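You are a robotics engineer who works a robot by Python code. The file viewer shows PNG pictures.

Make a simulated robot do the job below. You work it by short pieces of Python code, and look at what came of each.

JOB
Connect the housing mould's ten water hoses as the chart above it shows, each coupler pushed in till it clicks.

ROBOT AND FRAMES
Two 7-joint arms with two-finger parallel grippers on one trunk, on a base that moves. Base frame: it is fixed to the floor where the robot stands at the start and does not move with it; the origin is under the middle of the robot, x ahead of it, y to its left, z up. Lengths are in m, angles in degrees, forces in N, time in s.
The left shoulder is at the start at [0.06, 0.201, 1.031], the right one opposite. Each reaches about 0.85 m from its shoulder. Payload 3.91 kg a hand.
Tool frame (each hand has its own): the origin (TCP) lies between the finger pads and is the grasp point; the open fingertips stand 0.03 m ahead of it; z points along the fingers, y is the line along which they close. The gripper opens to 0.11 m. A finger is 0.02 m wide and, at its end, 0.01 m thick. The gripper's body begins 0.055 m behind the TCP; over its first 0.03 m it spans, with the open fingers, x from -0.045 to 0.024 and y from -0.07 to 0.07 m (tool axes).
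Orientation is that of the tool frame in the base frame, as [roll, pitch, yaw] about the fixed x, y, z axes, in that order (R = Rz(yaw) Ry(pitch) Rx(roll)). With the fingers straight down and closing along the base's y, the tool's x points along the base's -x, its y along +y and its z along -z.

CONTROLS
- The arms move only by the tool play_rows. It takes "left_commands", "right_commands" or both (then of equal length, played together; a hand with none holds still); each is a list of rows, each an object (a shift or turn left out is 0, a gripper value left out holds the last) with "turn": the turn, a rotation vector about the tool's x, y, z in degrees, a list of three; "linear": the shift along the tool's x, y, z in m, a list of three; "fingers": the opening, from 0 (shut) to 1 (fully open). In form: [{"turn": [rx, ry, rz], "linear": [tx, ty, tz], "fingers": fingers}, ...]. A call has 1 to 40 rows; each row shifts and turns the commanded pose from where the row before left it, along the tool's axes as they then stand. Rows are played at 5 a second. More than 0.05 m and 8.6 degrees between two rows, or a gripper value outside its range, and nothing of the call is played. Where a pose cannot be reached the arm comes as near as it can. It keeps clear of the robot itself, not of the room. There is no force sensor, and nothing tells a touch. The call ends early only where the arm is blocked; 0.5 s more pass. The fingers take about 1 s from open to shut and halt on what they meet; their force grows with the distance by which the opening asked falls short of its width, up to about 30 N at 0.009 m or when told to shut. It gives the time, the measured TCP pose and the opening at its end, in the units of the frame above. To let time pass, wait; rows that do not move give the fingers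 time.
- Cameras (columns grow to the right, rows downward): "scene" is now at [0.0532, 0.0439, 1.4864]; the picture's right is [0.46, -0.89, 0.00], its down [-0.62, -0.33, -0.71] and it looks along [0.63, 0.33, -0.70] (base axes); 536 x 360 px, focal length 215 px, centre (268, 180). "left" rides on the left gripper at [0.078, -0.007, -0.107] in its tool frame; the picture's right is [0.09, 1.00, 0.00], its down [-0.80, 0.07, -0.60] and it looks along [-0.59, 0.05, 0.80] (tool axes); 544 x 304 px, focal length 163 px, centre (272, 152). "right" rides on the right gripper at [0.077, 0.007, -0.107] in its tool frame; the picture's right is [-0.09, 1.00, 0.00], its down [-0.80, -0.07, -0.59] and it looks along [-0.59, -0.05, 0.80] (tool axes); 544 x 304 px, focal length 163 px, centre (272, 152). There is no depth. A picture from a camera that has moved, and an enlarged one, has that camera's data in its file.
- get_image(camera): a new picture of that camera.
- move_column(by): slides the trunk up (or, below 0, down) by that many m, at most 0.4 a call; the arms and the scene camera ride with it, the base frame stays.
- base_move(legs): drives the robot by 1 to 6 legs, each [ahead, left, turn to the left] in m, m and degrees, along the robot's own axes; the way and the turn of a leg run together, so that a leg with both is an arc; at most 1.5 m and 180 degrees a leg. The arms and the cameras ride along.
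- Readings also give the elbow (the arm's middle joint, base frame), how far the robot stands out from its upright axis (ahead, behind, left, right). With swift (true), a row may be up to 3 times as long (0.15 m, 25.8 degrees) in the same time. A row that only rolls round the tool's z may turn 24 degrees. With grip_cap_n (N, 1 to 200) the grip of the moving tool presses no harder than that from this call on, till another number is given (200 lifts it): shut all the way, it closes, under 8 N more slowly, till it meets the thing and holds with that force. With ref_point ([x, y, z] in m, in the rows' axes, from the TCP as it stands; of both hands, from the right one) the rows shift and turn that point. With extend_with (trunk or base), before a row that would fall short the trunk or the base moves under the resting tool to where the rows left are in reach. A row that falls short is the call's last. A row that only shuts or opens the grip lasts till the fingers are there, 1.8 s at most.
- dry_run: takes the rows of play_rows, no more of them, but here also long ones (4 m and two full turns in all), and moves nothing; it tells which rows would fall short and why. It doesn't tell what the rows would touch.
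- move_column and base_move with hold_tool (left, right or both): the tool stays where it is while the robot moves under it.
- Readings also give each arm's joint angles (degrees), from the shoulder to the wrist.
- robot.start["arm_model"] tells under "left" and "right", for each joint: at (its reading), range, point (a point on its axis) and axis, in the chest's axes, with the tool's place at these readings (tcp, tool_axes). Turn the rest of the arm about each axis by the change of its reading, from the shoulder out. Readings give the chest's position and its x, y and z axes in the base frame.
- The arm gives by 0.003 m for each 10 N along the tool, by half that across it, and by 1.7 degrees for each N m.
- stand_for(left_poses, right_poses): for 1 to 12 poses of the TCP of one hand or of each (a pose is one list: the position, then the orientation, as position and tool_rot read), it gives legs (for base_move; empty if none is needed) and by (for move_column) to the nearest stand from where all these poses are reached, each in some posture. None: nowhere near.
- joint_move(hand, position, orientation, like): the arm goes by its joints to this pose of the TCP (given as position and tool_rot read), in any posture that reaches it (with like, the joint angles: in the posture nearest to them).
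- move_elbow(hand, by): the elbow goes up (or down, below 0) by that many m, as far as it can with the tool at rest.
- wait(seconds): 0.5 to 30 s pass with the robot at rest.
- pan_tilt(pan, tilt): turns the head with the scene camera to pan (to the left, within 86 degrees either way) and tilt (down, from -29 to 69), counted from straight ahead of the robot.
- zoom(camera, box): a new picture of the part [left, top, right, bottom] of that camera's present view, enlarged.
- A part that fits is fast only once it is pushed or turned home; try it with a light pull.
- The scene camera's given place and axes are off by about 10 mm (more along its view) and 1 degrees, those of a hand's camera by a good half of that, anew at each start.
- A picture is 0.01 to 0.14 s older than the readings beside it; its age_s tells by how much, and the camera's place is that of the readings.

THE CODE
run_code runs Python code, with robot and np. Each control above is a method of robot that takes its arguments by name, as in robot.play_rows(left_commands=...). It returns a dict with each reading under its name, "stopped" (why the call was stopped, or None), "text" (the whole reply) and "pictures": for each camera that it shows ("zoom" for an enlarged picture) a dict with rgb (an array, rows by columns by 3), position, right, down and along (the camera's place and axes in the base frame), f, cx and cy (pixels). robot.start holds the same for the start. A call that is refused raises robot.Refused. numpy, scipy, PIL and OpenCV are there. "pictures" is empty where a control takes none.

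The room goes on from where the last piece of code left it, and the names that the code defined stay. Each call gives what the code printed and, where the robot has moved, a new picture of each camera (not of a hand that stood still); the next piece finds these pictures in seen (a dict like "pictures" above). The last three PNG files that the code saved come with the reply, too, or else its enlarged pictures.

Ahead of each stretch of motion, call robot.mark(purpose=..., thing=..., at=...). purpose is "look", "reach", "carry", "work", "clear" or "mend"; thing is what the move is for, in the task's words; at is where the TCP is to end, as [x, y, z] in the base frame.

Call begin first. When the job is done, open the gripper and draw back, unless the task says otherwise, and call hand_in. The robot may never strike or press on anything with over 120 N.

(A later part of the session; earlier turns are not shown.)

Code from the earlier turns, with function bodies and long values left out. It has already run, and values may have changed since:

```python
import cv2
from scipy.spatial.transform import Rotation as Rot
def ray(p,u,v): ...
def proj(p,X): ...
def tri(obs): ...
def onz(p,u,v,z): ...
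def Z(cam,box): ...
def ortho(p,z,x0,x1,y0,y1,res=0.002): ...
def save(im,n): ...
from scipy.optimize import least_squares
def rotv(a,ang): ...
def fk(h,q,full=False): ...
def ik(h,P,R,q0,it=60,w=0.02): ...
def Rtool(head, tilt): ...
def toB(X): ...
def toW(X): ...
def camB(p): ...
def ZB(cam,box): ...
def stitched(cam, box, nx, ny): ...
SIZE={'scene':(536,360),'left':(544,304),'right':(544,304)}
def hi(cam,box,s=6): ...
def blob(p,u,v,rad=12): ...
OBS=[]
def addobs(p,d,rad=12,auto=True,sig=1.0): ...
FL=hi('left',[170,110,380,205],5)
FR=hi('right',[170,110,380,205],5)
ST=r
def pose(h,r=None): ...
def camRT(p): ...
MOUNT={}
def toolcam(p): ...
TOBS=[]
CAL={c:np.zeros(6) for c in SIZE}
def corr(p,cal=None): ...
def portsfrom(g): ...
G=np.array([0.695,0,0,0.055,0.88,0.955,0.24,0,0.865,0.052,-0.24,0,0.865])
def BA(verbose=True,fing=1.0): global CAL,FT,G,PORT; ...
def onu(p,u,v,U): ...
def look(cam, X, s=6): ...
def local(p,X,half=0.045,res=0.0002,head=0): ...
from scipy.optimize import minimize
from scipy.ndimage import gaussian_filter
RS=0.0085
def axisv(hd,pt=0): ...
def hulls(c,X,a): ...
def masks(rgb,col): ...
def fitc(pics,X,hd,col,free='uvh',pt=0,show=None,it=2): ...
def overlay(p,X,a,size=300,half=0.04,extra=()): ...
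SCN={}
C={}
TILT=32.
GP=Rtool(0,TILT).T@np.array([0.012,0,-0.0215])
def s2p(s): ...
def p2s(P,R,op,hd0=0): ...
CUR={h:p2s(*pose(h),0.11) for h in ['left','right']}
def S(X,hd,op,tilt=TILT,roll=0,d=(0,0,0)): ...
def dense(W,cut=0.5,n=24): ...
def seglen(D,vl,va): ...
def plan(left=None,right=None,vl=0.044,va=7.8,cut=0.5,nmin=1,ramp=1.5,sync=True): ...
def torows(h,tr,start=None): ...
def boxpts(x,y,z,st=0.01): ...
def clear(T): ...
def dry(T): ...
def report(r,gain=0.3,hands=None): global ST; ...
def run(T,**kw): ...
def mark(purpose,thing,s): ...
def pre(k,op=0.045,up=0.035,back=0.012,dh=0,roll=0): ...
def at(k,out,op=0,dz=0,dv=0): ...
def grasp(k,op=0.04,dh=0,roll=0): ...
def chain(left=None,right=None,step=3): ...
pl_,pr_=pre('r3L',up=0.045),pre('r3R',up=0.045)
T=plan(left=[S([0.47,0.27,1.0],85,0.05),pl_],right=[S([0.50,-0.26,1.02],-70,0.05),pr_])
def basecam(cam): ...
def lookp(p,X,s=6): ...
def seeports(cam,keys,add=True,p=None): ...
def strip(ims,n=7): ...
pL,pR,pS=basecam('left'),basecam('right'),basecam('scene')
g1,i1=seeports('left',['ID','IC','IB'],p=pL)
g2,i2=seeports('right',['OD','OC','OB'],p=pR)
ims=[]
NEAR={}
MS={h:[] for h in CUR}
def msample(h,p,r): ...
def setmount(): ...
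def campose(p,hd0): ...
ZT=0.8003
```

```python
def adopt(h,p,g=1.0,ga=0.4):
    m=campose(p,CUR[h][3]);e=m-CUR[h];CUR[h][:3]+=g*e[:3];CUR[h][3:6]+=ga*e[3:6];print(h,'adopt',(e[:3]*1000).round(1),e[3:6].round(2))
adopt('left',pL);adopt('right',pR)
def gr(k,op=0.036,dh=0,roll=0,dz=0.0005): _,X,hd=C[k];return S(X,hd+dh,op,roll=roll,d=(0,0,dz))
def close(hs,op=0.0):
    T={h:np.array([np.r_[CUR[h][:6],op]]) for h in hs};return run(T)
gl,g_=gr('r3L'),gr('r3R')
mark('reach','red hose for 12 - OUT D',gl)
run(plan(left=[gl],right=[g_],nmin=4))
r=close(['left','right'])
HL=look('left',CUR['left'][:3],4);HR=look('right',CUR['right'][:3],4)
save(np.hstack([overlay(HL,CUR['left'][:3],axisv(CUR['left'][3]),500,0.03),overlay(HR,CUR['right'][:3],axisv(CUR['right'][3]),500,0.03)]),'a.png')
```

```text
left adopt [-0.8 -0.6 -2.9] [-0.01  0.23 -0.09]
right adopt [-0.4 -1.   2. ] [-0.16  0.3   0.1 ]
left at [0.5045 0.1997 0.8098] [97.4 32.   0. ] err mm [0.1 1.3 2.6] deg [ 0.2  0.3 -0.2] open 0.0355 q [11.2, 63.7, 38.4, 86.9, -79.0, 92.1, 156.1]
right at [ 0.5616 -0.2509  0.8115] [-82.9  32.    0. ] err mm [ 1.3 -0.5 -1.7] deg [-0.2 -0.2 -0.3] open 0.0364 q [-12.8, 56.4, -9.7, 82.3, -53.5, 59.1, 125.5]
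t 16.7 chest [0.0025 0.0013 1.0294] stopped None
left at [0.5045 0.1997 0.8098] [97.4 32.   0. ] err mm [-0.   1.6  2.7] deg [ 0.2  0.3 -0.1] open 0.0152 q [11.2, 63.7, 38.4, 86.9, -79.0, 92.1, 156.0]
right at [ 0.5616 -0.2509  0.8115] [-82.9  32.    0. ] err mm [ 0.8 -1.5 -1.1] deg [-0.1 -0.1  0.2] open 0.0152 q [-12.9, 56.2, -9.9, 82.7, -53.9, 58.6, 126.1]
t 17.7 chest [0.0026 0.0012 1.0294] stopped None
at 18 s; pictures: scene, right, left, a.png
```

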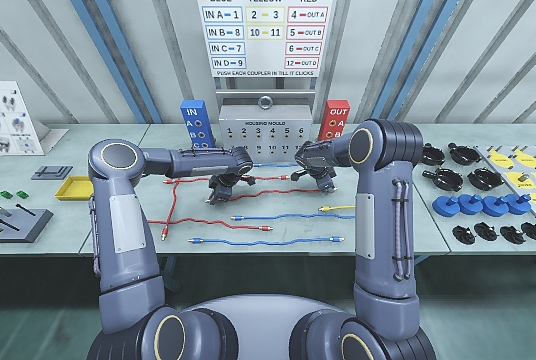

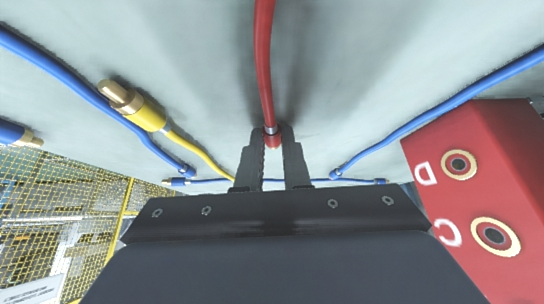

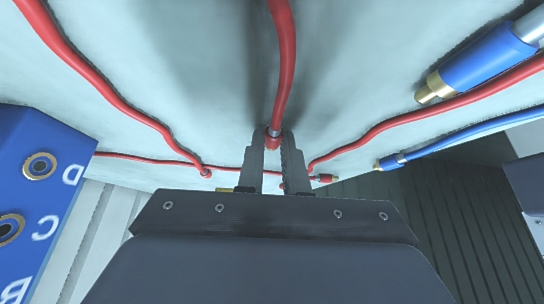

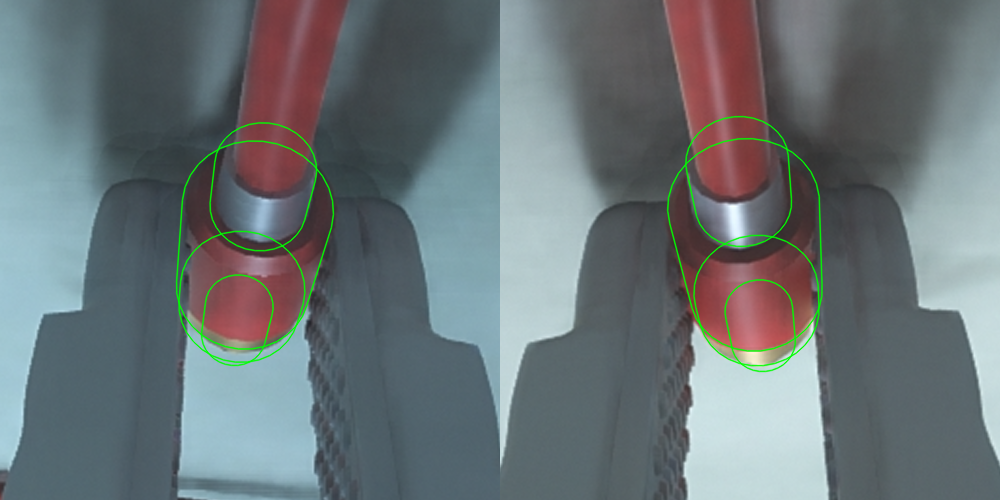

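```python
REF={'left':HL,'right':HR}
wl=S([0.645,-0.035,0.875],0.65,0);wr=at('OD',0.026)
T=plan(left=[S([0.51,0.185,0.885],92,0),S([0.60,0.05,0.92],25,0),wl],right=[S([0.565,-0.245,0.885],-78,0),S([0.635,-0.243,0.90],-15,0),wr])
dry(T)
mark('carry','red hose coupler to OUT D',wr)
r=run(T)
```

```text
rows 15 clear {'r-mould': (0.045, 14), 'r-OUT': (0.045, 14), 'hands': (0.048, 4)}
every row is in reach
left at [ 0.645 -0.035  0.875] [ 0.7 32.   0. ] err mm [2.2 0.7 1.1] deg [0.4 0.  0.3] open 0.0152 q [-1.5, 70.7, 49.2, 73.5, -97.5, 65.5, 73.3]
right at [ 0.6704 -0.2411  0.8481] [ 0.7 32.   0. ] err mm [ 0.7 -1.  -1.3] deg [ 0.   0.  -0.1] open 0.0152 q [12.6, 48.4, 13.3, 82.6, -61.0, 26.1, 37.5]
t 21.7 chest [0.0038 0.0001 1.0326] stopped None
at 22 s; pictures: scene, right, left
```

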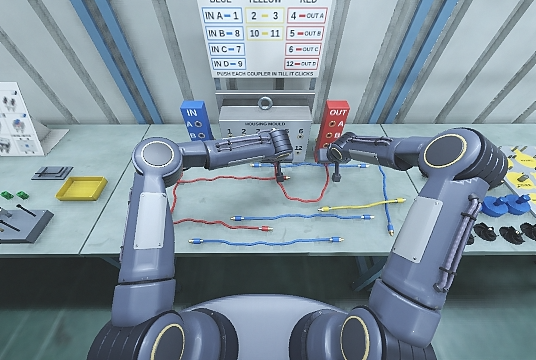

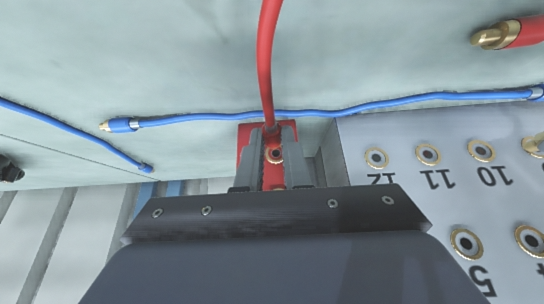

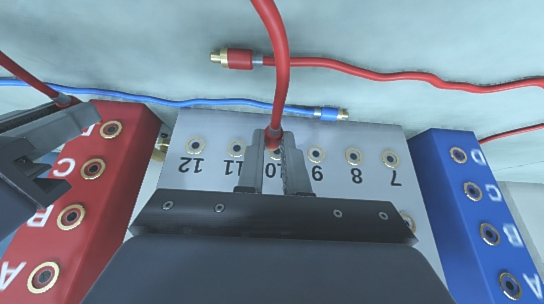

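```python
pL,pR=basecam('left'),basecam('right')
msample('left',pL,ST);msample('right',pR,ST)
g1,i1=seeports('left',['OD','OC','OB','OA','12','9','8','7','ID','IC','IB','IA'],p=pL);g2,i2=seeports('right',['OD','12','11','10','5','4'],p=pR)
save(strip(i1+i2),'a.png')
def inhand(h,p=None,s=6):
    p=p or basecam(h);c=corr(toolcam(p));u,v=proj(c,GP);W,H=SIZE[h];bw,bh=W/s,H/s
    q=ZB(h,[u-bw/2,v+6-bh/2,u+bw/2,v+6+bh/2]);q['cam']=h;return q
AX=Rtool(0,TILT).T@np.array([1.,0,0])
HR=inhand('right',pR);HL=inhand('left',pL)
save(np.hstack([overlay(toolcam(HL),GP,AX,540,0.027),overlay(toolcam(HR),GP,AX,540,0.027)]),'b.png')
q=lookp(pL,PORT['OD']-[0.025,0,0],4)
save(overlay(q,CUR['right'][:3],axisv(0.65),600,0.06,[PORT['OD']]),'c.png')
```

```text
OD dmm [ 0.2 -0.9] area 72; OC dmm [ 0.4 -1.1] area 79; OB dmm [ 0.5 -1.4] area 86; OA dmm [ 0.7 -1.8] area 95; 12 dmm [-0.1 -0.5] area 73; 9 dmm [-0.  -0.6] area 69; 8 dmm [ 0.1 -0.6] area 68; 7 dmm [ 0.1 -0.6] area 67; ID dmm [ 0.6 -0.3] area 65; IC dmm [ 0.7 -0.1] area 69; IB dmm [0.7 0.1] area 75; IA dmm [0.7 0.3] area 83; 
OD dmm [-0.5  0.1] area 70; 12 dmm [0.2 0.5] area 75; 11 dmm [0.5 0.4] area 77; 10 dmm [0.8 0.4] area 78; 5 dmm [0.4 0.7] area 92; 4 dmm [0.7 0.7] area 94;
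at 22 s; pictures: a.png, b.png, c.png
```

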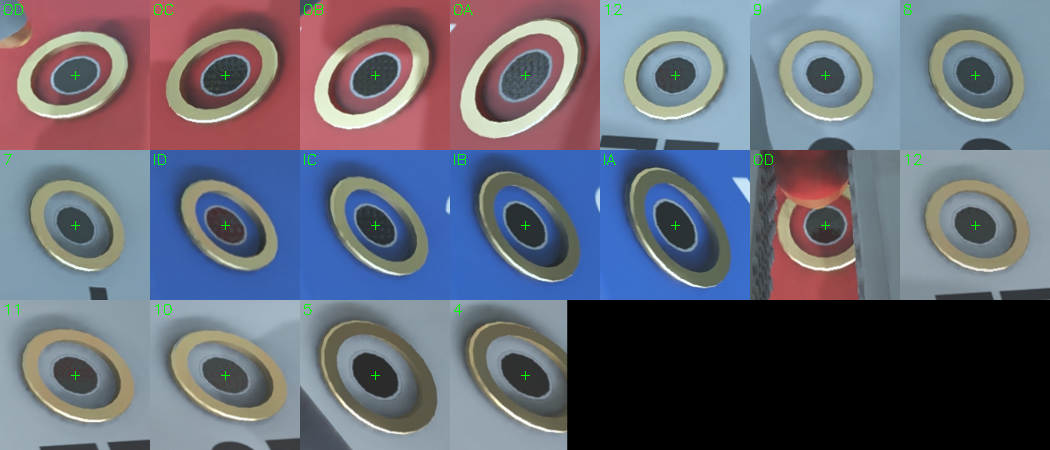

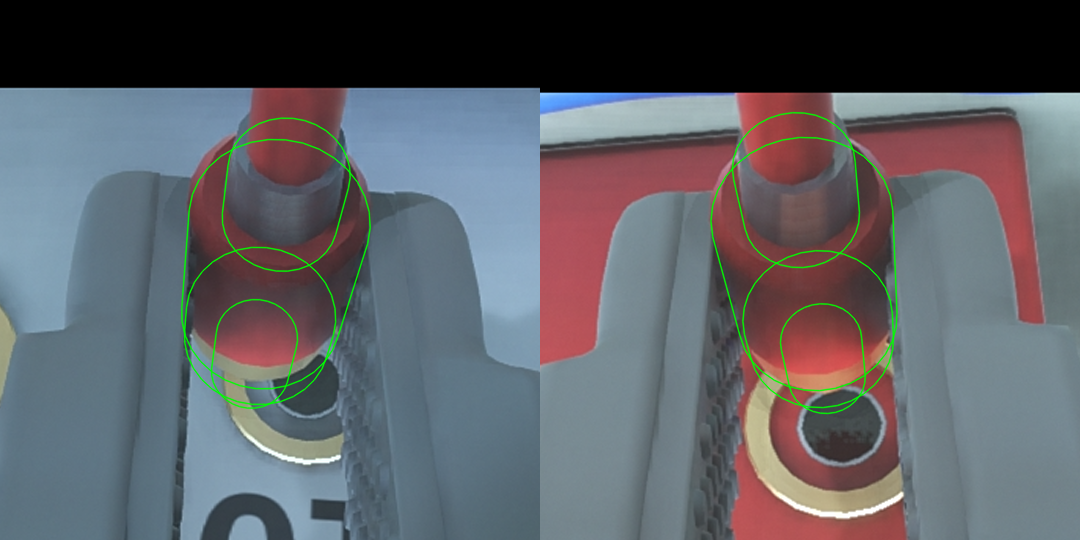

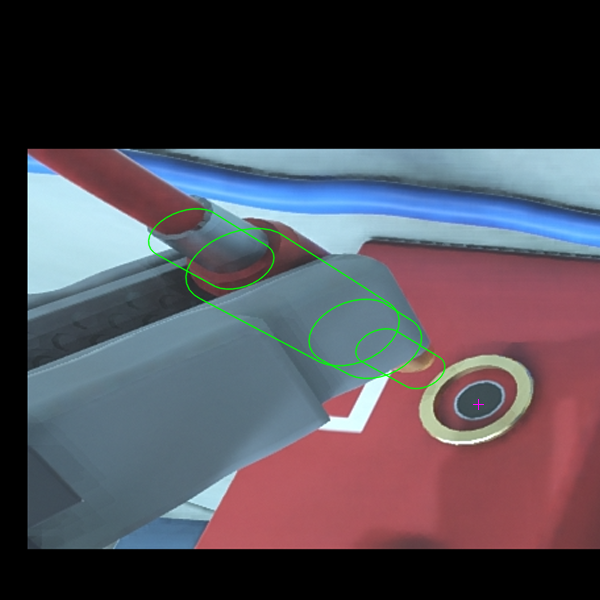

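```python
setmount();keys,nz=BA()
UP=Rtool(0,TILT).T@np.array([0,0,1.])
def profile(p,n=400):
    c=corr(toolcam(p));A=proj(c,GP-AX*0.045+UP*0.004);B=proj(c,GP+AX*0.055+UP*0.0085)
    t=np.linspace(0,1,n);uv=A+np.outer(t,B-A);acc=0
    for dx in range(-3,4):
        acc=acc+cv2.remap(p['rgb'].astype(np.float32),(uv[:,0]-0.5+dx).astype(np.float32)[None],(uv[:,1]-0.5).astype(np.float32)[None],cv2.INTER_LINEAR,borderMode=cv2.BORDER_REPLICATE)[0]
    return c,uv,acc/7
def seat(p,col,guess=(-0.001,0),ax=0.0):
    c,uv,pr=profile(p);pr=pr+3
    ch=pr/pr.sum(1,keepdims=True)
    sig={'red':ch[:,0]-ch[:,1],'blue':ch[:,2]-ch[:,0],'yellow':(ch[:,0]+ch[:,1])/2-ch[:,2]}[col]
    g=np.gradient(gaussian_filter(sig,2.0))
    F=[(-0.020,0.0054,-1),(-0.011,0.0054,1),(0.011,0.0085,-1)]
    def pts(x):
        a=AX*np.cos(x[1])+UP*np.sin(x[1]);n=UP*np.cos(x[1])-AX*np.sin(x[1])
        return np.array([GP+AX*ax+UP*x[0]+a*s+n*r for s,r,_ in F])
    best=None
    for dz in np.arange(-0.006,0.005,0.00025):
        for pt in np.radians(np.arange(-14,14,1.0)):
            v=proj(c,pts((dz,pt)))[:,1];i=np.interp(v,uv[:,1],np.arange(len(uv)))
            sc=sum(np.sqrt(max(np.interp(ii,np.arange(len(g)),g)*f[2],0)) for ii,f in zip(i,F))
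            if best is None or sc>best[0]:best=(sc,dz,pt,i)
    vs=[]
    for ii,f in zip(best[3],F):
        i0=int(round(ii));w=np.arange(max(i0-7,0),min(i0+8,len(g)));ww=np.maximum(g[w]*f[2],0)**2;vs.append(np.interp((w*ww).sum()/ww.sum(),np.arange(len(uv)),uv[:,1]))
    s=least_squares(lambda x:proj(c,pts(x))[:,1]-vs,best[1:3],x_scale=[1e-3,1e-2])
    return s.x[0],np.degrees(s.x[1]),s.fun
def seatpic(p,dz,pt,size=400,extra=()):
    a=AX*np.cos(np.radians(pt))+UP*np.sin(np.radians(pt));return overlay(toolcam(p),GP+UP*dz,a,size,0.025,extra)
ims=[]
for nm,p in [('refL',REF['left']),('L',HL),('refR',REF['right']),('R',HR)]:
    dz,pt,f=seat(p,'red');print(nm,round(dz*1000,2),round(pt,1),f);ims.append(seatpic(p,dz,pt))
save(strip(ims,2),'a.png')
def pnp(p,got):
    obs=list(got.values())
    def res(x):
        out=[]
        for q,k,u,v,s in obs: out+=list((proj(corr(q,{q['cam']:CAL[q['cam']]+x}),PORT[k])-[u,v])/s)
        return np.r_[out,x/np.array([.001]*3+[.0025]*3)]
    s=least_squares(res,np.zeros(6),x_scale=1e-3,loss='soft_l1',f_scale=2)
    print('pnp',p['cam'],(s.x[:3]*1000).round(1),np.degrees(s.x[3:]).round(2),'res',np.abs(s.fun[:-6]).max().round(1))
    return corr(p,{p['cam']:s.x})
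for h,p,g in [('left',pL,g1),('right',pR,g2)]:
    q=pnp(p,g);print(h,(campose(q,0)-CUR[h])[:6]*[1e3,1e3,1e3,1,1,1])
```

```text
rms 0.15900059756955567 fing [ 0.2 -0.1  0.1 -0.2  0.1 -0.3 -0.1 -0.5  0.   0.  -0.2 -0.1 -0.1  0.3 -0.4  0.9]
G [ 0.7114  0.0033  0.0116  0.0539  0.8611  0.9459  0.2446  0.0002  0.8469  0.0529 -0.2444 -0.0003  0.8474]
sd [0.0007 0.0005 0.0024 0.0001 0.0017 0.0017 0.0005 0.0006 0.0017 0.0001 0.0005 0.0006 0.0017]
FT [ 0.0003 -0.0028 -0.0006]
scene [ 6.4664  0.5933 -6.0554] [-0.524   0.0108 -0.3744]
left [-0.8336 -5.2215 -2.194 ] [-0.309   0.1187 -0.0095]
right [-0.9042 -1.7387  2.0452] [ 0.2314  0.0487 -0.0225]
refL -0.92 -11.2 [-0.2339  0.3531 -0.1185]
L -2.7 1.3 [ 1.429  -2.1474  0.713 ]
refR -0.72 6.0 [ 0.4487 -0.672   0.2213]
R -0.9 7.1 [ 1.1391 -1.7038  0.5594]
pnp left [ 0.1  0.3 -0.1] [-0.03 -0.03 -0.01] res 0.3
left [ 0.3318 -0.1534  0.8693  0.3163 -0.0037  0.2071]
pnp right [ 0.  -0.3  0.1] [-0.02 -0.01 -0.  ] res 0.3
right [ 0.4652 -1.5854 -0.4238  0.0806 -0.0237 -0.0458]
at 22 s; pictures: a.png
```

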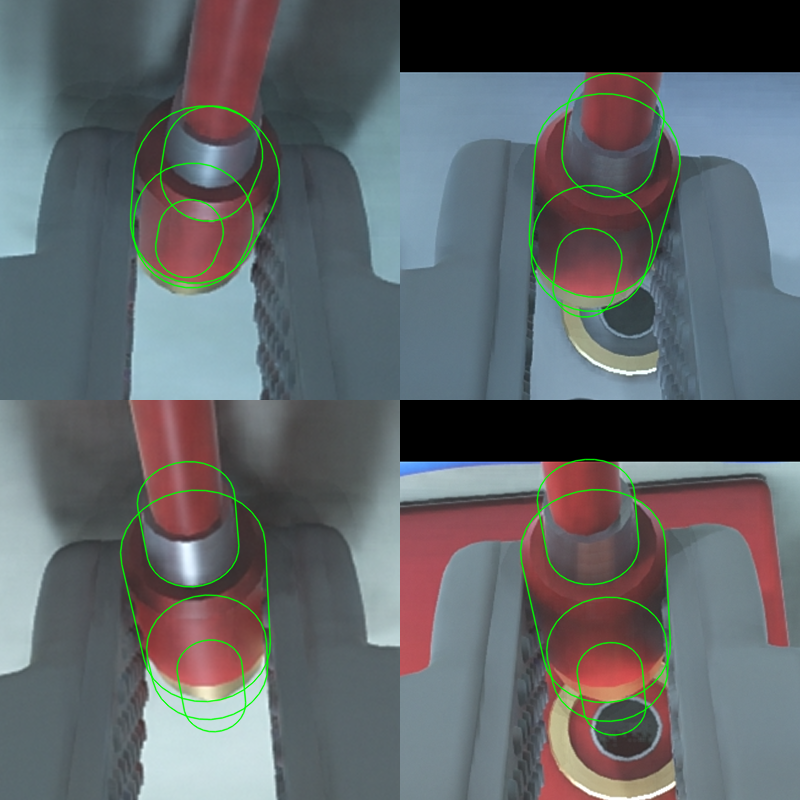

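```python
from scipy.ndimage import map_coordinates
ARCS=[[-0.020,0.0040,75],[-0.011,0.0054,80],[0.011,0.0085,50],[0.017,0.008,50]]
def grads(p,sg):
    f=np.sqrt(p['rgb'].astype(np.float32)+8);f=cv2.GaussianBlur(f,(0,0),sg)
    m=f.mean(2,keepdims=True);f=(f-m)*2.0+m*0.6
    return cv2.Sobel(f,cv2.CV_32F,1,0),cv2.Sobel(f,cv2.CV_32F,0,1)
def arcpts(c,X,a,up,arc):
    n=up-a*(up@a);n/=np.linalg.norm(n);e=np.cross(a,n);t=np.radians(np.linspace(-arc[2],arc[2],25))
    return proj(c,X+a*arc[0]+arc[1]*(np.outer(np.cos(t),n)+np.outer(np.sin(t),e)))
def arcscore(gr_,uv):
    d=np.gradient(uv,axis=0);n=np.c_[-d[:,1],d[:,0]];n/=np.linalg.norm(n,axis=1,keepdims=True)
    mx=(uv[:,0]-0.5).astype(np.float32)[None];my=(uv[:,1]-0.5).astype(np.float32)[None]
    g=cv2.remap(gr_[0],mx,my,cv2.INTER_LINEAR)[0]*n[:,:1]+cv2.remap(gr_[1],mx,my,cv2.INTER_LINEAR)[0]*n[:,1:]
    return np.sqrt(np.linalg.norm(g,axis=1)).mean()
def drawarcs(p,c,X,a,up,size=400,half=0.022,extra=()):
    u,v=proj(c,X);m=half*c['f']/((X-c['position'])@c['along']);k=size/(2*m)
    M=np.array([[k,0,size/2-0.5-k*(u-0.5)],[0,k,size/2-0.5-k*(v-0.5)]])
    im=cv2.warpAffine(p['rgb'],M,(size,size),flags=cv2.INTER_CUBIC);im=(255*(im/255.)**0.8).astype(np.uint8)
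    for arc in ARCS:
        for w in (arcpts(c,X,a,up,arc)[::2]-[u,v])*k+size/2-0.5: cv2.circle(im,tuple(np.round(w*16).astype(int).tolist()),16,(0,255,0),-1,cv2.LINE_AA,4)
    for E in extra:
        w=(proj(c,E)-[u,v])*k+size/2-0.5;cv2.drawMarker(im,tuple(int(round(t)) for t in w),(255,0,255),0,11,1)
    return im
EY=np.array([0,1.,0])
def seat(p,prior=(-0.001,0)):
    c=corr(toolcam(p));gr_=grads(p,p['f']/163/4)
    def XA(x):
        a=AX*np.cos(np.radians(x[1]))+UP*np.sin(np.radians(x[1]))+EY*np.radians(x[3]);return GP+UP*x[0]/1000+EY*x[2]/1000,a/np.linalg.norm(a)
    def sc(x):
        X,a=XA(x);return -sum(arcscore(gr_,arcpts(c,X,a,UP,arc)) for arc in ARCS)+0.01*x[3]**2+0.1*x[2]**2
    gr=[(sc([dz,pt,0,0]),dz,pt) for dz in np.arange(-6,4.1,0.3) for pt in np.arange(-15,15.1,1.2)];gr.sort()
    x0=np.array([gr[0][1],gr[0][2],0,0]);s=minimize(sc,x0,method='Nelder-Mead',options=dict(initial_simplex=np.vstack([x0,x0+np.diag([.3,1,.3,1])]),xatol=0.01,fatol=1e-4))
    X,a=XA(s.x);return s.x,X,a,drawarcs(p,c,X,a,UP)
ims=[]
for nm,p in [('refL',REF['left']),('L',HL),('refR',REF['right']),('R',HR)]:
    x,X,a,im=seat(p);print(nm,x.round(2));ims.append(im)
for k in ['r3L','r3R']:
    ims.append(drawarcs(NEAR[k],corr(NEAR[k]),C[k][1],axisv(C[k][2]),np.array([0,0,1.])))
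save(strip(ims,3),'a.png')
```

```text
refL [-2.68 -0.34  0.14 -0.31]
L [-2.74 -0.03  0.14  0.03]
refR [-2.25 -0.05 -0.04 -0.22]
R [-2.33  0.41  0.03  0.17]
at 22 s; pictures: a.png
```

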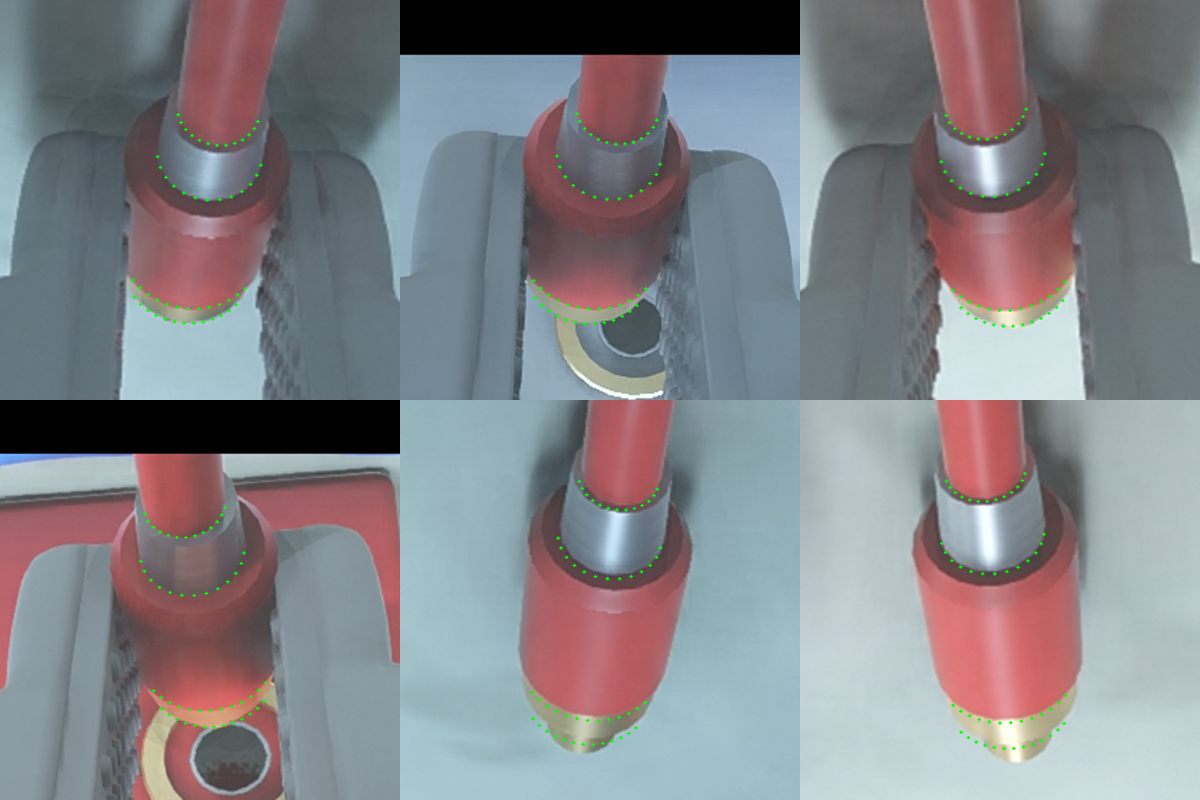

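```python
qL,qR=pnp(pL,g1),pnp(pR,g2)
def withpose(z,q):
    z=dict(z)
    for k in ['position','right','down','along']:z[k]=q[k]
    return z
sv=withpose(lookp(pL,PORT['OD']-[0.035,0,0],6),qL)
cs=corr(sv);gs=grads(sv,1.3)
sR=campose(qR,0);PR_,RR_=s2p(sR);x,X,a,_=seat(HR)
Xw=PR_+RR_@X;aw=RR_@a;los=Xw-corr(qR)['position'];los/=np.linalg.norm(los)
up=cs['position']-Xw;up/=np.linalg.norm(up)
sc=[(round(d*1000,1),round(sum(arcscore(gs,arcpts(cs,Xw+los*d,aw,up,arc)) for arc in ARCS[:2]),2)) for d in np.arange(-0.008,0.0061,0.0005)];print(sc)
d=max(sc,key=lambda t:t[1])[0]/1000;Xb=Xw+los*d;print(Xw,Xb,aw,PORT['OD'])
save(np.hstack([drawarcs(sv,cs,Xb,aw,up,550,0.035,[Xb+aw*0.028]),drawarcs(sv,cs,Xw,aw,up,550,0.035,[Xw+aw*0.028])]),'a.png')
```

```text
pnp left [ 0.1  0.3 -0.1] [-0.03 -0.03 -0.01] res 0.3
pnp right [ 0.  -0.3  0.1] [-0.02 -0.01 -0.  ] res 0.3
[(np.float64(-8.0), np.float64(1.66)), (np.float64(-7.5), np.float64(1.64)), (np.float64(-7.0), np.float64(1.53)), (np.float64(-6.5), np.float64(1.56)), (np.float64(-6.0), np.float64(1.59)), (np.float64(-5.5), np.float64(1.64)), (np.float64(-5.0), np.float64(1.72)), (np.float64(-4.5), np.float64(1.79)), (np.float64(-4.0), np.float64(1.9)), (np.float64(-3.5), np.float64(2.17)), (np.float64(-3.0), np.float64(2.4)), (np.float64(-2.5), np.float64(2.47)), (np.float64(-2.0), np.float64(3.12)), (np.float64(-1.5), np.float64(4.46)), (np.float64(-1.0), np.float64(4.48)), (np.float64(-0.5), np.float64(3.05)), (np.float64(0.0), np.float64(2.83)), (np.float64(0.5), np.float64(1.6)), (np.float64(1.0), np.float64(1.89)), (np.float64(1.5), np.float64(1.81)), (np.float64(2.0), np.float64(1.75)), (np.float64(2.5), np.float64(1.65)), (np.float64(3.0), np.float64(1.53)), (np.float64(3.5), np.float64(1.59)), (np.float64(4.0), np.float64(2.01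)), (np.float64(4.5), np.float64(2.45)), (np.float64(5.0), np.float64(2.65)), (np.float64(5.5), np.float64(2.58)), (np.float64(6.0), np.float64(2.57))]
[ 0.6709 -0.2426  0.8454] [ 0.67   -0.2426  0.8459] [0.9999 0.0158 0.0067] [ 0.7139 -0.241   0.8474]
at 22 s; pictures: a.png
```

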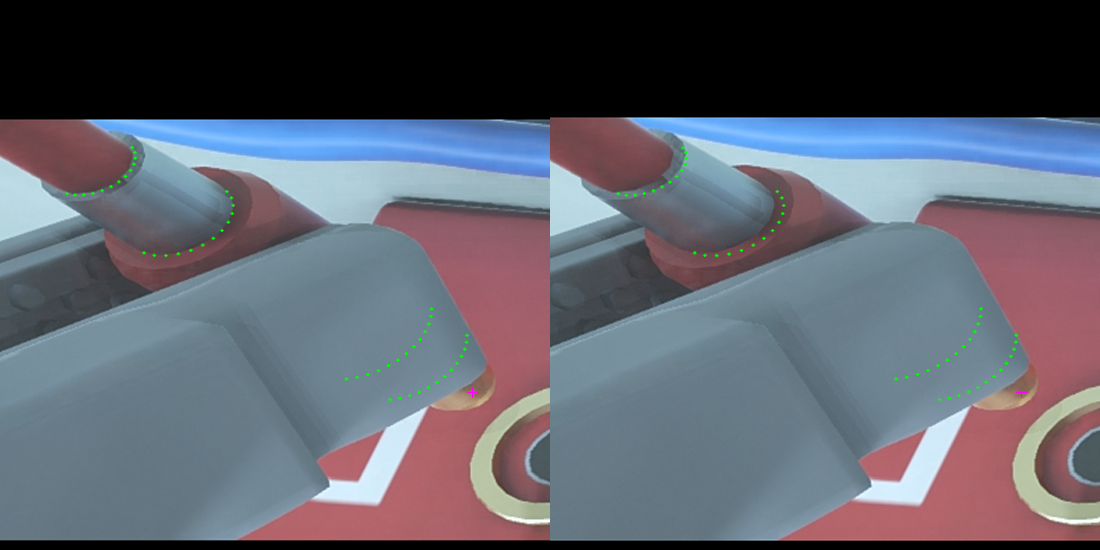

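```python
SEAT={}
def setseat(h,x,X,a,back=None):
    los=X-corr(toolcam(dict(cam=h)))['position'];los/=np.linalg.norm(los)
    if back is None: back=np.clip(-x[0]/1000*0.5,-0.002,0.002)
    SEAT[h]=(X-los*back,a,x[1])
def aim(h,k,out,op=0,d=(0,0,0)):
    Xin,a,pt=SEAT[h];yaw=np.degrees(G[2]);s=S(PORT[k],yaw,op,tilt=TILT-pt)
    P,R=s2p(s);s[:3]=PORT[k]-axisv(yaw)*(0.017+out)-R@(Xin-GP)+d;return s
def gap(h,k,q):
    s=campose(q,0);P,R=s2p(s);X=P+R@SEAT[h][0];yaw=np.degrees(G[2]);e=(X-PORT[k])@rotv([0,0,1],G[2]);e[0]+=0.017
    print(h,k,'sleeve vs home mm (in,left,up)',(e*1000).round(1),'ang',(s[3:6]-[yaw,TILT,0]).round(1));return e
setseat('right',x,X,a,0.0012)
adopt('right',qR,1,0.7);gap('right','OD',qR)
mark('work','red hose coupler into OUT D',aim('right','OD',0))
tr=np.array([aim('right','OD',o) for o in [0.022,0.016,0.010,0.005,0.001,-0.002]])
r=run({'right':tr})
def check(h,k,keys,col=None):
    p=basecam(h);g,ii=seeports(h,keys,add=False,p=p);q=pnp(p,g);H=inhand(h,p);x,X,a,im=seat(H);print('seat',x.round(2));e=gap(h,k,q);return q,H,im,e
qR,HR,im,e=check('right','OD',['12','11','10','5'])
sv=lookp(pL,PORT['OD']-[0.015,0,0],6)
save(im,'a.png');save(sv['rgb'],'b.png')
```

```text
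right adopt [ 0.5 -1.6 -0.4] [ 0.08 -0.02 -0.05]
right OD sleeve vs home mm (in,left,up) [-27.1  -1.   -1.5] ang [ 0.1 -0.  -0. ]
right at [ 0.7    -0.2413  0.8492] [ 0.7 31.6  0. ] err mm [-5.6  0.7 -1. ] deg [-0.2 -1.  -0.2] open 0.0152 q [13.1, 52.5, 16.6, 74.2, -57.1, 31.8, 31.2]
t 23.2 chest [ 0.0029 -0.0002  1.0313] stopped None
12 dmm [-1.8  0.8] area 71; 11 dmm [-2.4  0.8] area 73; 10 dmm [-3.   0.8] area 75; 5 dmm [-3.  -0.2] area 91; 
pnp right [ 0.6 -0.6 -1.3] [-0.02  0.06 -0.03] res 0.5
seat [-2.34  0.9  -0.01 -0.17]
right OD sleeve vs home mm (in,left,up) [-3.4  0.3  0.3] ang [ 0.  -1.3 -0.1]
at 23 s; pictures: scene, right, a.png, b.png
```

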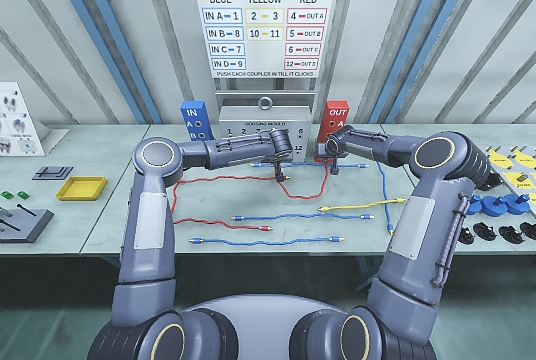

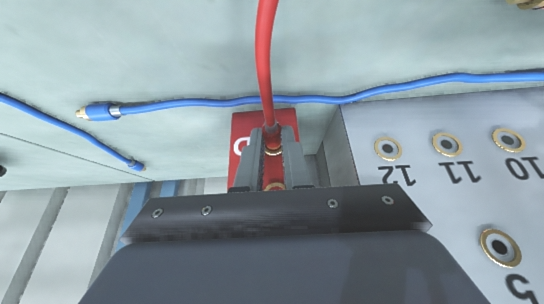

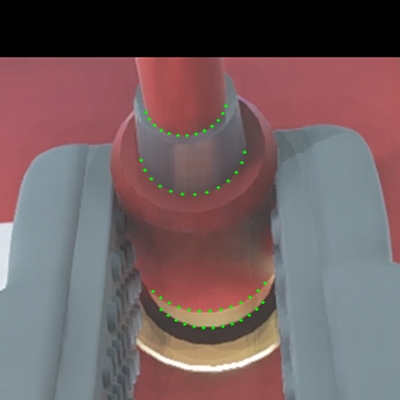

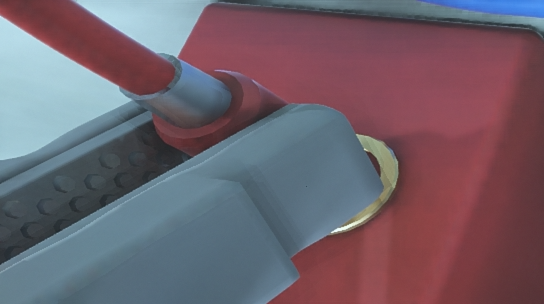

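```python
def crop(p,X,half=0.016,size=500,gam=0.7):
    c=corr(p);u,v=proj(c,X);m=half*c['f']/((X-c['position'])@c['along']);k=size/(2*m)
    M=np.array([[k,0,size/2-0.5-k*(u-0.5)],[0,k,size/2-0.5-k*(v-0.5)]])
    im=cv2.warpAffine(p['rgb'],M,(size,size),flags=cv2.INTER_CUBIC);return (255*(im/255.)**gam).astype(np.uint8)
pS=basecam('scene');ss=lookp(pS,PORT['OD'],6)
save(np.hstack([crop(HR,PORT['OD']),crop(sv,PORT['OD']),crop(ss,PORT['OD'],0.04)]),'a.png')
```

```text
at 23 s; pictures: a.png
```

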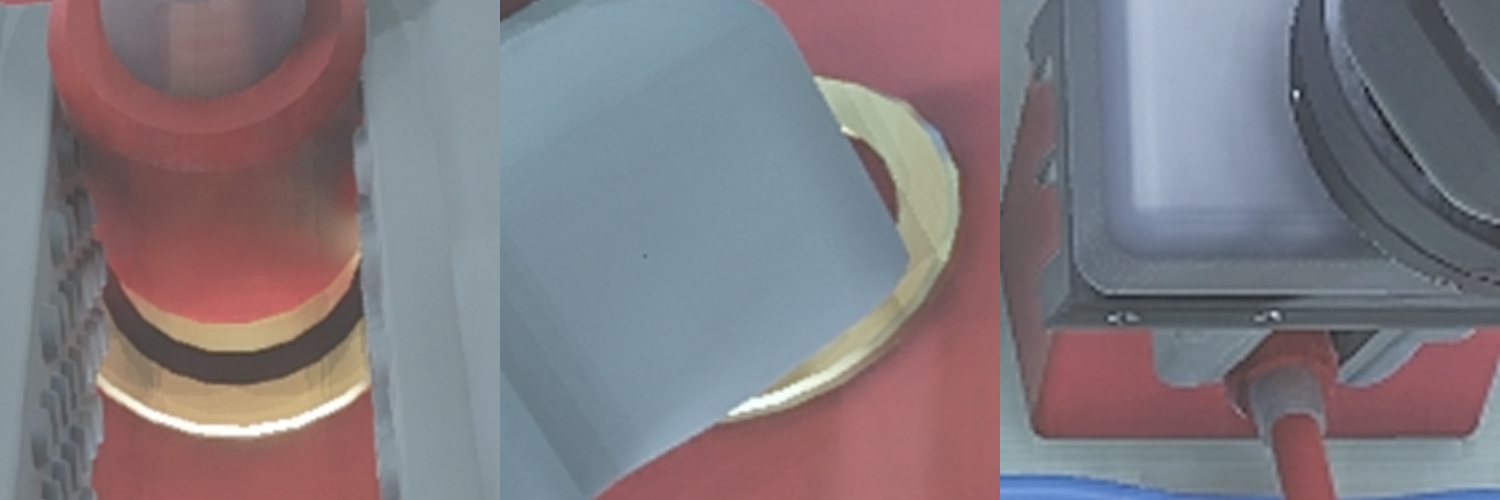

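```python
r=run({'right':np.array([aim('right','OD',o) for o in [-0.004,-0.006]])})
H0=HR
qR,HR,im,e=check('right','OD',['12','11','10','5'])
sv=lookp(pL,PORT['OD']-[0.015,0,0],6)
save(np.hstack([crop(H0,PORT['OD']),crop(HR,PORT['OD']),crop(sv,PORT['OD'])]),'a.png')
```

```text
right at [ 0.704  -0.2412  0.8492] [ 0.7 31.6  0. ] err mm [-5.2  0.5 -0.4] deg [-0.4 -1.  -0.3] open 0.0152 q [13.0, 53.1, 16.8, 73.2, -56.9, 32.3, 30.8]
t 23.7 chest [ 0.0033 -0.0003  1.0312] stopped None
12 dmm [-1.7  0.8] area 72; 11 dmm [-2.1  0.8] area 74; 10 dmm [-2.4  0.8] area 76; 5 dmm [-2.6  0. ] area 92; 
pnp right [ 0.9 -0.7 -1. ] [-0.04  0.01 -0.03] res 0.5
seat [-2.42  0.98 -0.04 -0.18]
right OD sleeve vs home mm (in,left,up) [1.  0.2 0.1] ang [-0.  -1.3 -0.2]
at 24 s; pictures: scene, right, a.png
```

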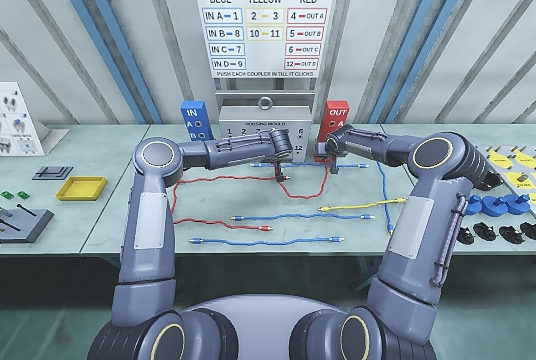

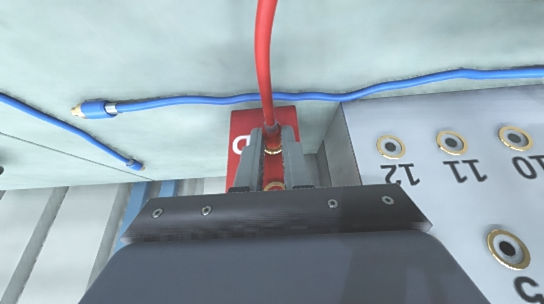

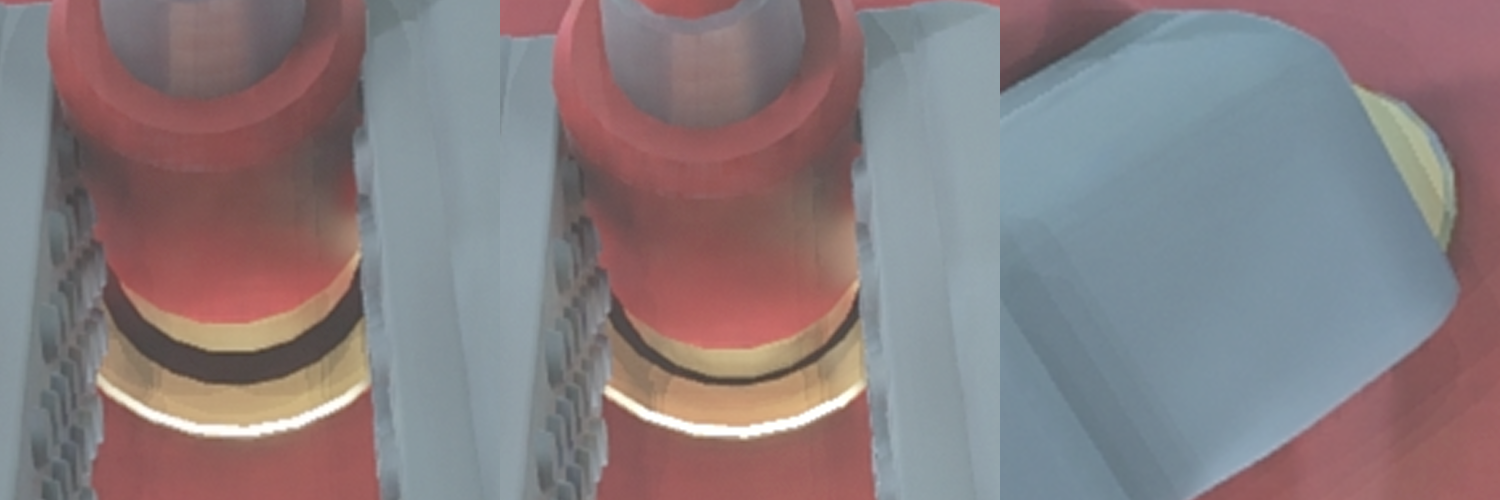

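```python
H1=HR
r=run({'right':np.array([aim('right','OD',o) for o in [-0.008]])})
qR,H2,im,e=check('right','OD',['12','11','10','5'])
r=run({'right':np.array([aim('right','OD',o) for o in [-0.003,0.0015]])})
qR,H3,im,e=check('right','OD',['12','11','10','5'])
save(np.hstack([crop(H1,PORT['OD']),crop(H2,PORT['OD']),crop(H3,PORT['OD'])]),'a.png')
```

```text
right at [ 0.706  -0.2412  0.8492] [ 0.7 31.6  0. ] err mm [-7.1  0.5 -0.5] deg [-0.2 -1.2 -0.1] open 0.0153 q [13.1, 53.3, 17.0, 72.7, -56.6, 32.8, 30.3]
t 24.1 chest [ 0.0028 -0.0003  1.0313] stopped None
12 dmm [-1.9  1.3] area 72; 11 dmm [-1.9  1.1] area 74; 10 dmm [-2.   0.9] area 76; 5 dmm [-1.8  0.9] area 94; 
pnp right [ 1.5 -1.  -0.2] [0.05 0.02 0.03] res 0.7
seat [-2.44  1.57 -0.06 -0.06]
right OD sleeve vs home mm (in,left,up) [0.8 0.  0.2] ang [-0.  -1.6 -0.3]
right at [ 0.6965 -0.2413  0.8492] [ 0.7 31.6  0. ] err mm [ 2.3  0.6 -0.2] deg [-0.1 -0.1 -0.2] open 0.0152 q [12.8, 52.3, 15.8, 74.7, -57.7, 30.5, 32.2]
t 24.7 chest [0.0048 0.0005 1.0322] stopped None
12 dmm [-1.1  0.4] area 72; 11 dmm [-1.4  0.3] area 75; 10 dmm [-1.6  0.3] area 76; 5 dmm [-1.8 -0.2] area 92; 
pnp right [ 0.5 -0.3 -0.7] [-0.04  0.01 -0.01] res 0.4
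seat [-2.4   1.77 -0.05 -0.04]
right OD sleeve vs home mm (in,left,up) [ 0.8  0.2 -0.4] ang [-0.  -0.5 -0.1]
at 25 s; pictures: scene, a.png
```

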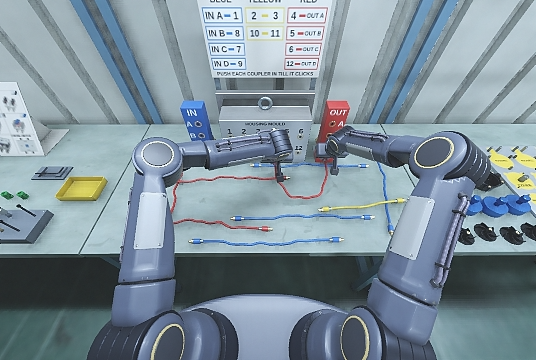

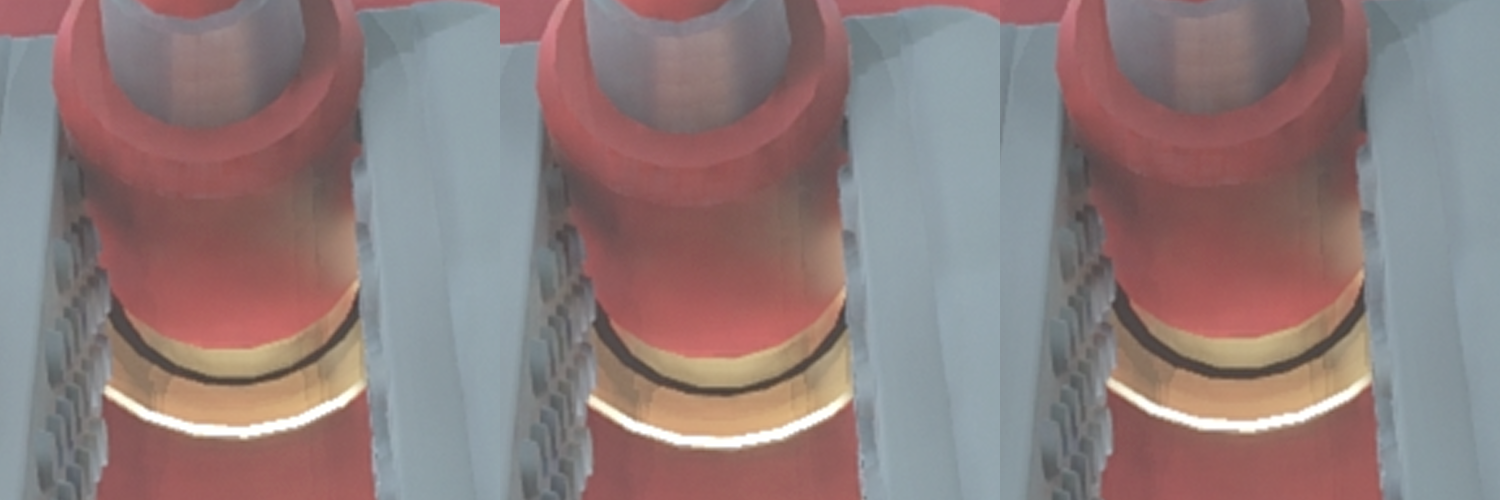

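```python
x,X,a,im=seat(HL);setseat('left',x,X,a);adopt('left',qL,1,0.7)
def release(h,k,op=0.034):
    s=aim(h,k,-0.0006);s2=s.copy();s2[6]=op
    return np.array([s,s2])
def cat(*Ts):
    hs=set().union(*[set(T) for T in Ts]);out={h:[] for h in hs};last={h:CUR[h] for h in hs}
    for T in Ts:
        n=len(next(iter(T.values())))
        for h in hs:
            t=T[h] if h in T else np.tile(last[h],(n,1));out[h].append(t);last[h]=t[-1]
    return {h:np.vstack(v) for h,v in out.items()}
def planfrom(start,**kw):
    keep={h:CUR[h].copy() for h in CUR}
    for h,s in start.items():CUR[h]=np.array(s).copy()
    try:return plan(**kw)
    finally:CUR.update(keep)
def off(s,d,op=None,hd=None):
    s=np.array(s,float).copy();s[:3]+=d
    if op is not None:s[6]=op
    if hd is not None:s[3]=hd
    return s
rel=release('right','OD')
wr=S([0.62,-0.33,0.93],-15,0.045);wl=aim('left','12',0.024)
mark('clear','red hose coupler in OUT D',wr)
run({'right':rel})
T=plan(left=[off(CUR['left'],[0,-0.005,0]),off(wl,[-0.01,0.03,0.005]),wl],right=[off(CUR['right'],[-0.03,0,0.045]),off(wr,[0.015,0.02,-0.01],hd=-8),wr])
dry(T)
mark('carry','red hose coupler to socket 12',wl)
r=run(T)
```

```text
left adopt [ 0.3 -0.2  0.9] [ 0.32 -0.    0.21]
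right at [ 0.6986 -0.2413  0.8492] [ 0.7 31.6  0. ] err mm [-0.5  3.  -2. ] deg [-0.1 -0.1 -0.2] open 0.034 q [12.6, 52.4, 15.8, 74.6, -57.7, 30.5, 32.2]
t 25.8 chest [0.0049 0.0004 1.0327] stopped None
rows 6 clear {'l-mould': (0.041, 5), 'l-OUT': (0.043, 5), 'r-mould': (0.023, 0), 'r-OUT': (0.023, 0)}
every row is in reach
left at [ 0.6732 -0.1319  0.8632] [ 0.7 32.   0. ] err mm [0.6 2.2 0.9] deg [-0.1  0.1  0.2] open 0.0152 q [-16.0, 82.6, 48.7, 48.6, -95.6, 67.0, 65.7]
right at [ 0.62 -0.33  0.93] [-15.  32.   0.] err mm [ 0.1  0.7 -0.6] deg [-0.  -0.1 -0.1] open 0.0452 q [16.3, 32.2, 12.9, 89.6, -55.7, 33.7, 42.7]
t 27.9 chest [ 0.0034 -0.0005  1.0284] stopped None
at 28 s; pictures: scene, right, left
```

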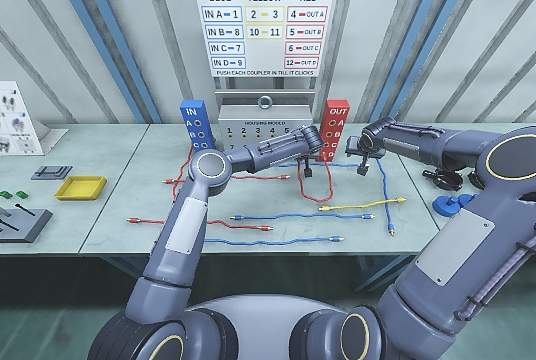

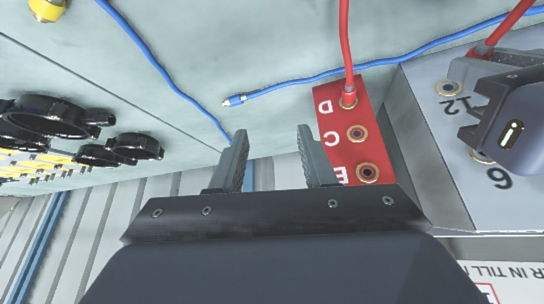

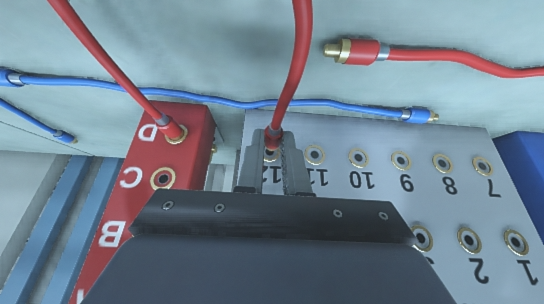

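```python
def measure(h,k,keys,add=False,back=None):
    p=basecam(h);g,ii=seeports(h,keys,add=add,p=p);q=pnp(p,g);H=inhand(h,p);x,X,a,im=seat(H);print('seat',x.round(2))
    setseat(h,x,X,a,back);adopt(h,q,1,0.7);gap(h,k,q)
    H=withpose(H,q);s=campose(q,0);P,R=s2p(s)
    im=drawarcs(H,corr(toolcam(H)),X,a,UP,450,0.025,[R.T@(PORT[k]-P)])
    return q,H,np.vstack([strip(ii,6),np.pad(im,((0,0),(0,450),(0,0)))])
qL,HL,im=measure('left','12',['OC','10','9','7','2','1'])
save(im,'a.png')
z=withpose(lookp(qL,PORT['OD']-[0.015,0,0],5),qL)
ax0=axisv(np.degrees(G[2]));Xh=PORT['OD']-ax0*0.0162;up=corr(z)['position']-Xh
save(drawarcs(z,corr(z),Xh,ax0,up,600,0.035),'b.png')
```

```text
OC dmm [-0.6  0.8] area 77; 10 dmm [-1.5  0.8] area 67; 9 dmm [-2.   0.8] area 66; 7 dmm [-3.2  0.6] area 65; 2 dmm [-2.6  0. ] area 76; 1 dmm [-3.3 -0.2] area 75; 
pnp left [ 0.3 -0.7 -0.8] [0.03 0.18 0.01] res 0.2
seat [-2.71 -0.22  0.18 -0.3 ]
left adopt [-0.   0.9  0.8] [-0.16  0.03  0.08]
left 12 sleeve vs home mm (in,left,up) [-24.    1.    0.9] ang [-0.2  0.1  0.1]
at 28 s; pictures: a.png, b.png
```

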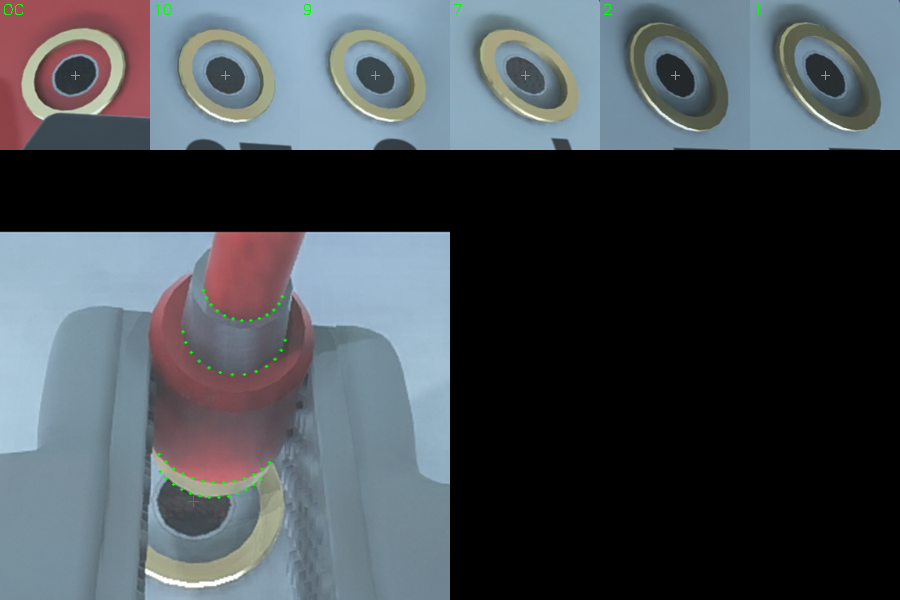

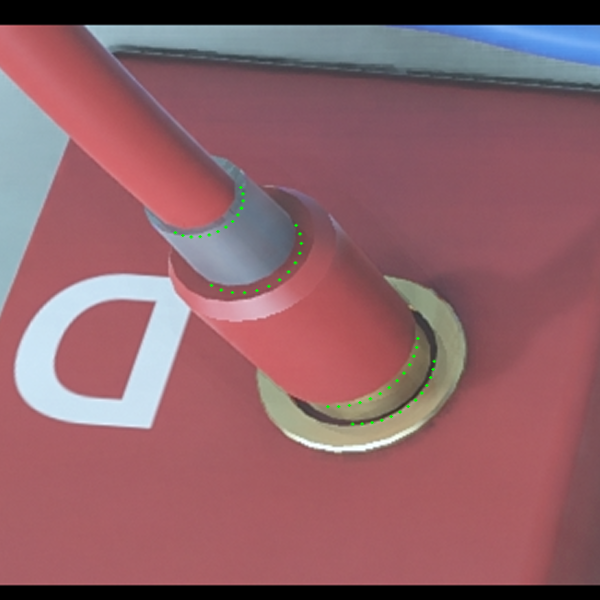

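```python
PUSH=[0.019,0.013,0.007,0.002,-0.003,-0.0075,-0.0075,-0.003,0.0013]
def push(h,k,keys,what):
    mark('work',what,aim(h,k,0))
    r=run({h:np.array([aim(h,k,o) for o in PUSH])})
    q,H,im,e=check(h,k,keys)
    return q,np.hstack([im,crop(withpose(H,q),PORT[k],size=400)]),e
qL,im,e=push('left','12',['OC','10','9','7','2'],'red hose coupler into socket 12');save(im,'a.png')
```

```text
left at [ 0.6959 -0.1317  0.8632] [ 0.7 32.2  0. ] err mm [ 0.8  0.8 -0.2] deg [-0.3 -0.  -0.1] open 0.0152 q [-18.0, 85.2, 48.4, 40.0, -93.8, 65.9, 59.8]
t 30.6 chest [ 0.0056 -0.0015  1.0284] stopped None
OC dmm [ 1.  -0.4] area 77; 10 dmm [-0.3 -0.3] area 66; 9 dmm [-0.8 -0.3] area 65; 7 dmm [-1.9 -0.5] area 63; 2 dmm [-1.6 -1.1] area 76; 
pnp left [-0.6  0.2 -1. ] [-0.03  0.09  0.  ] res 0.4
seat [-2.63  0.68  0.12  0.07]
left 12 sleeve vs home mm (in,left,up) [-0.5  0.1 -0. ] ang [-0.2  0.2 -0. ]
at 31 s; pictures: scene, left, a.png
```

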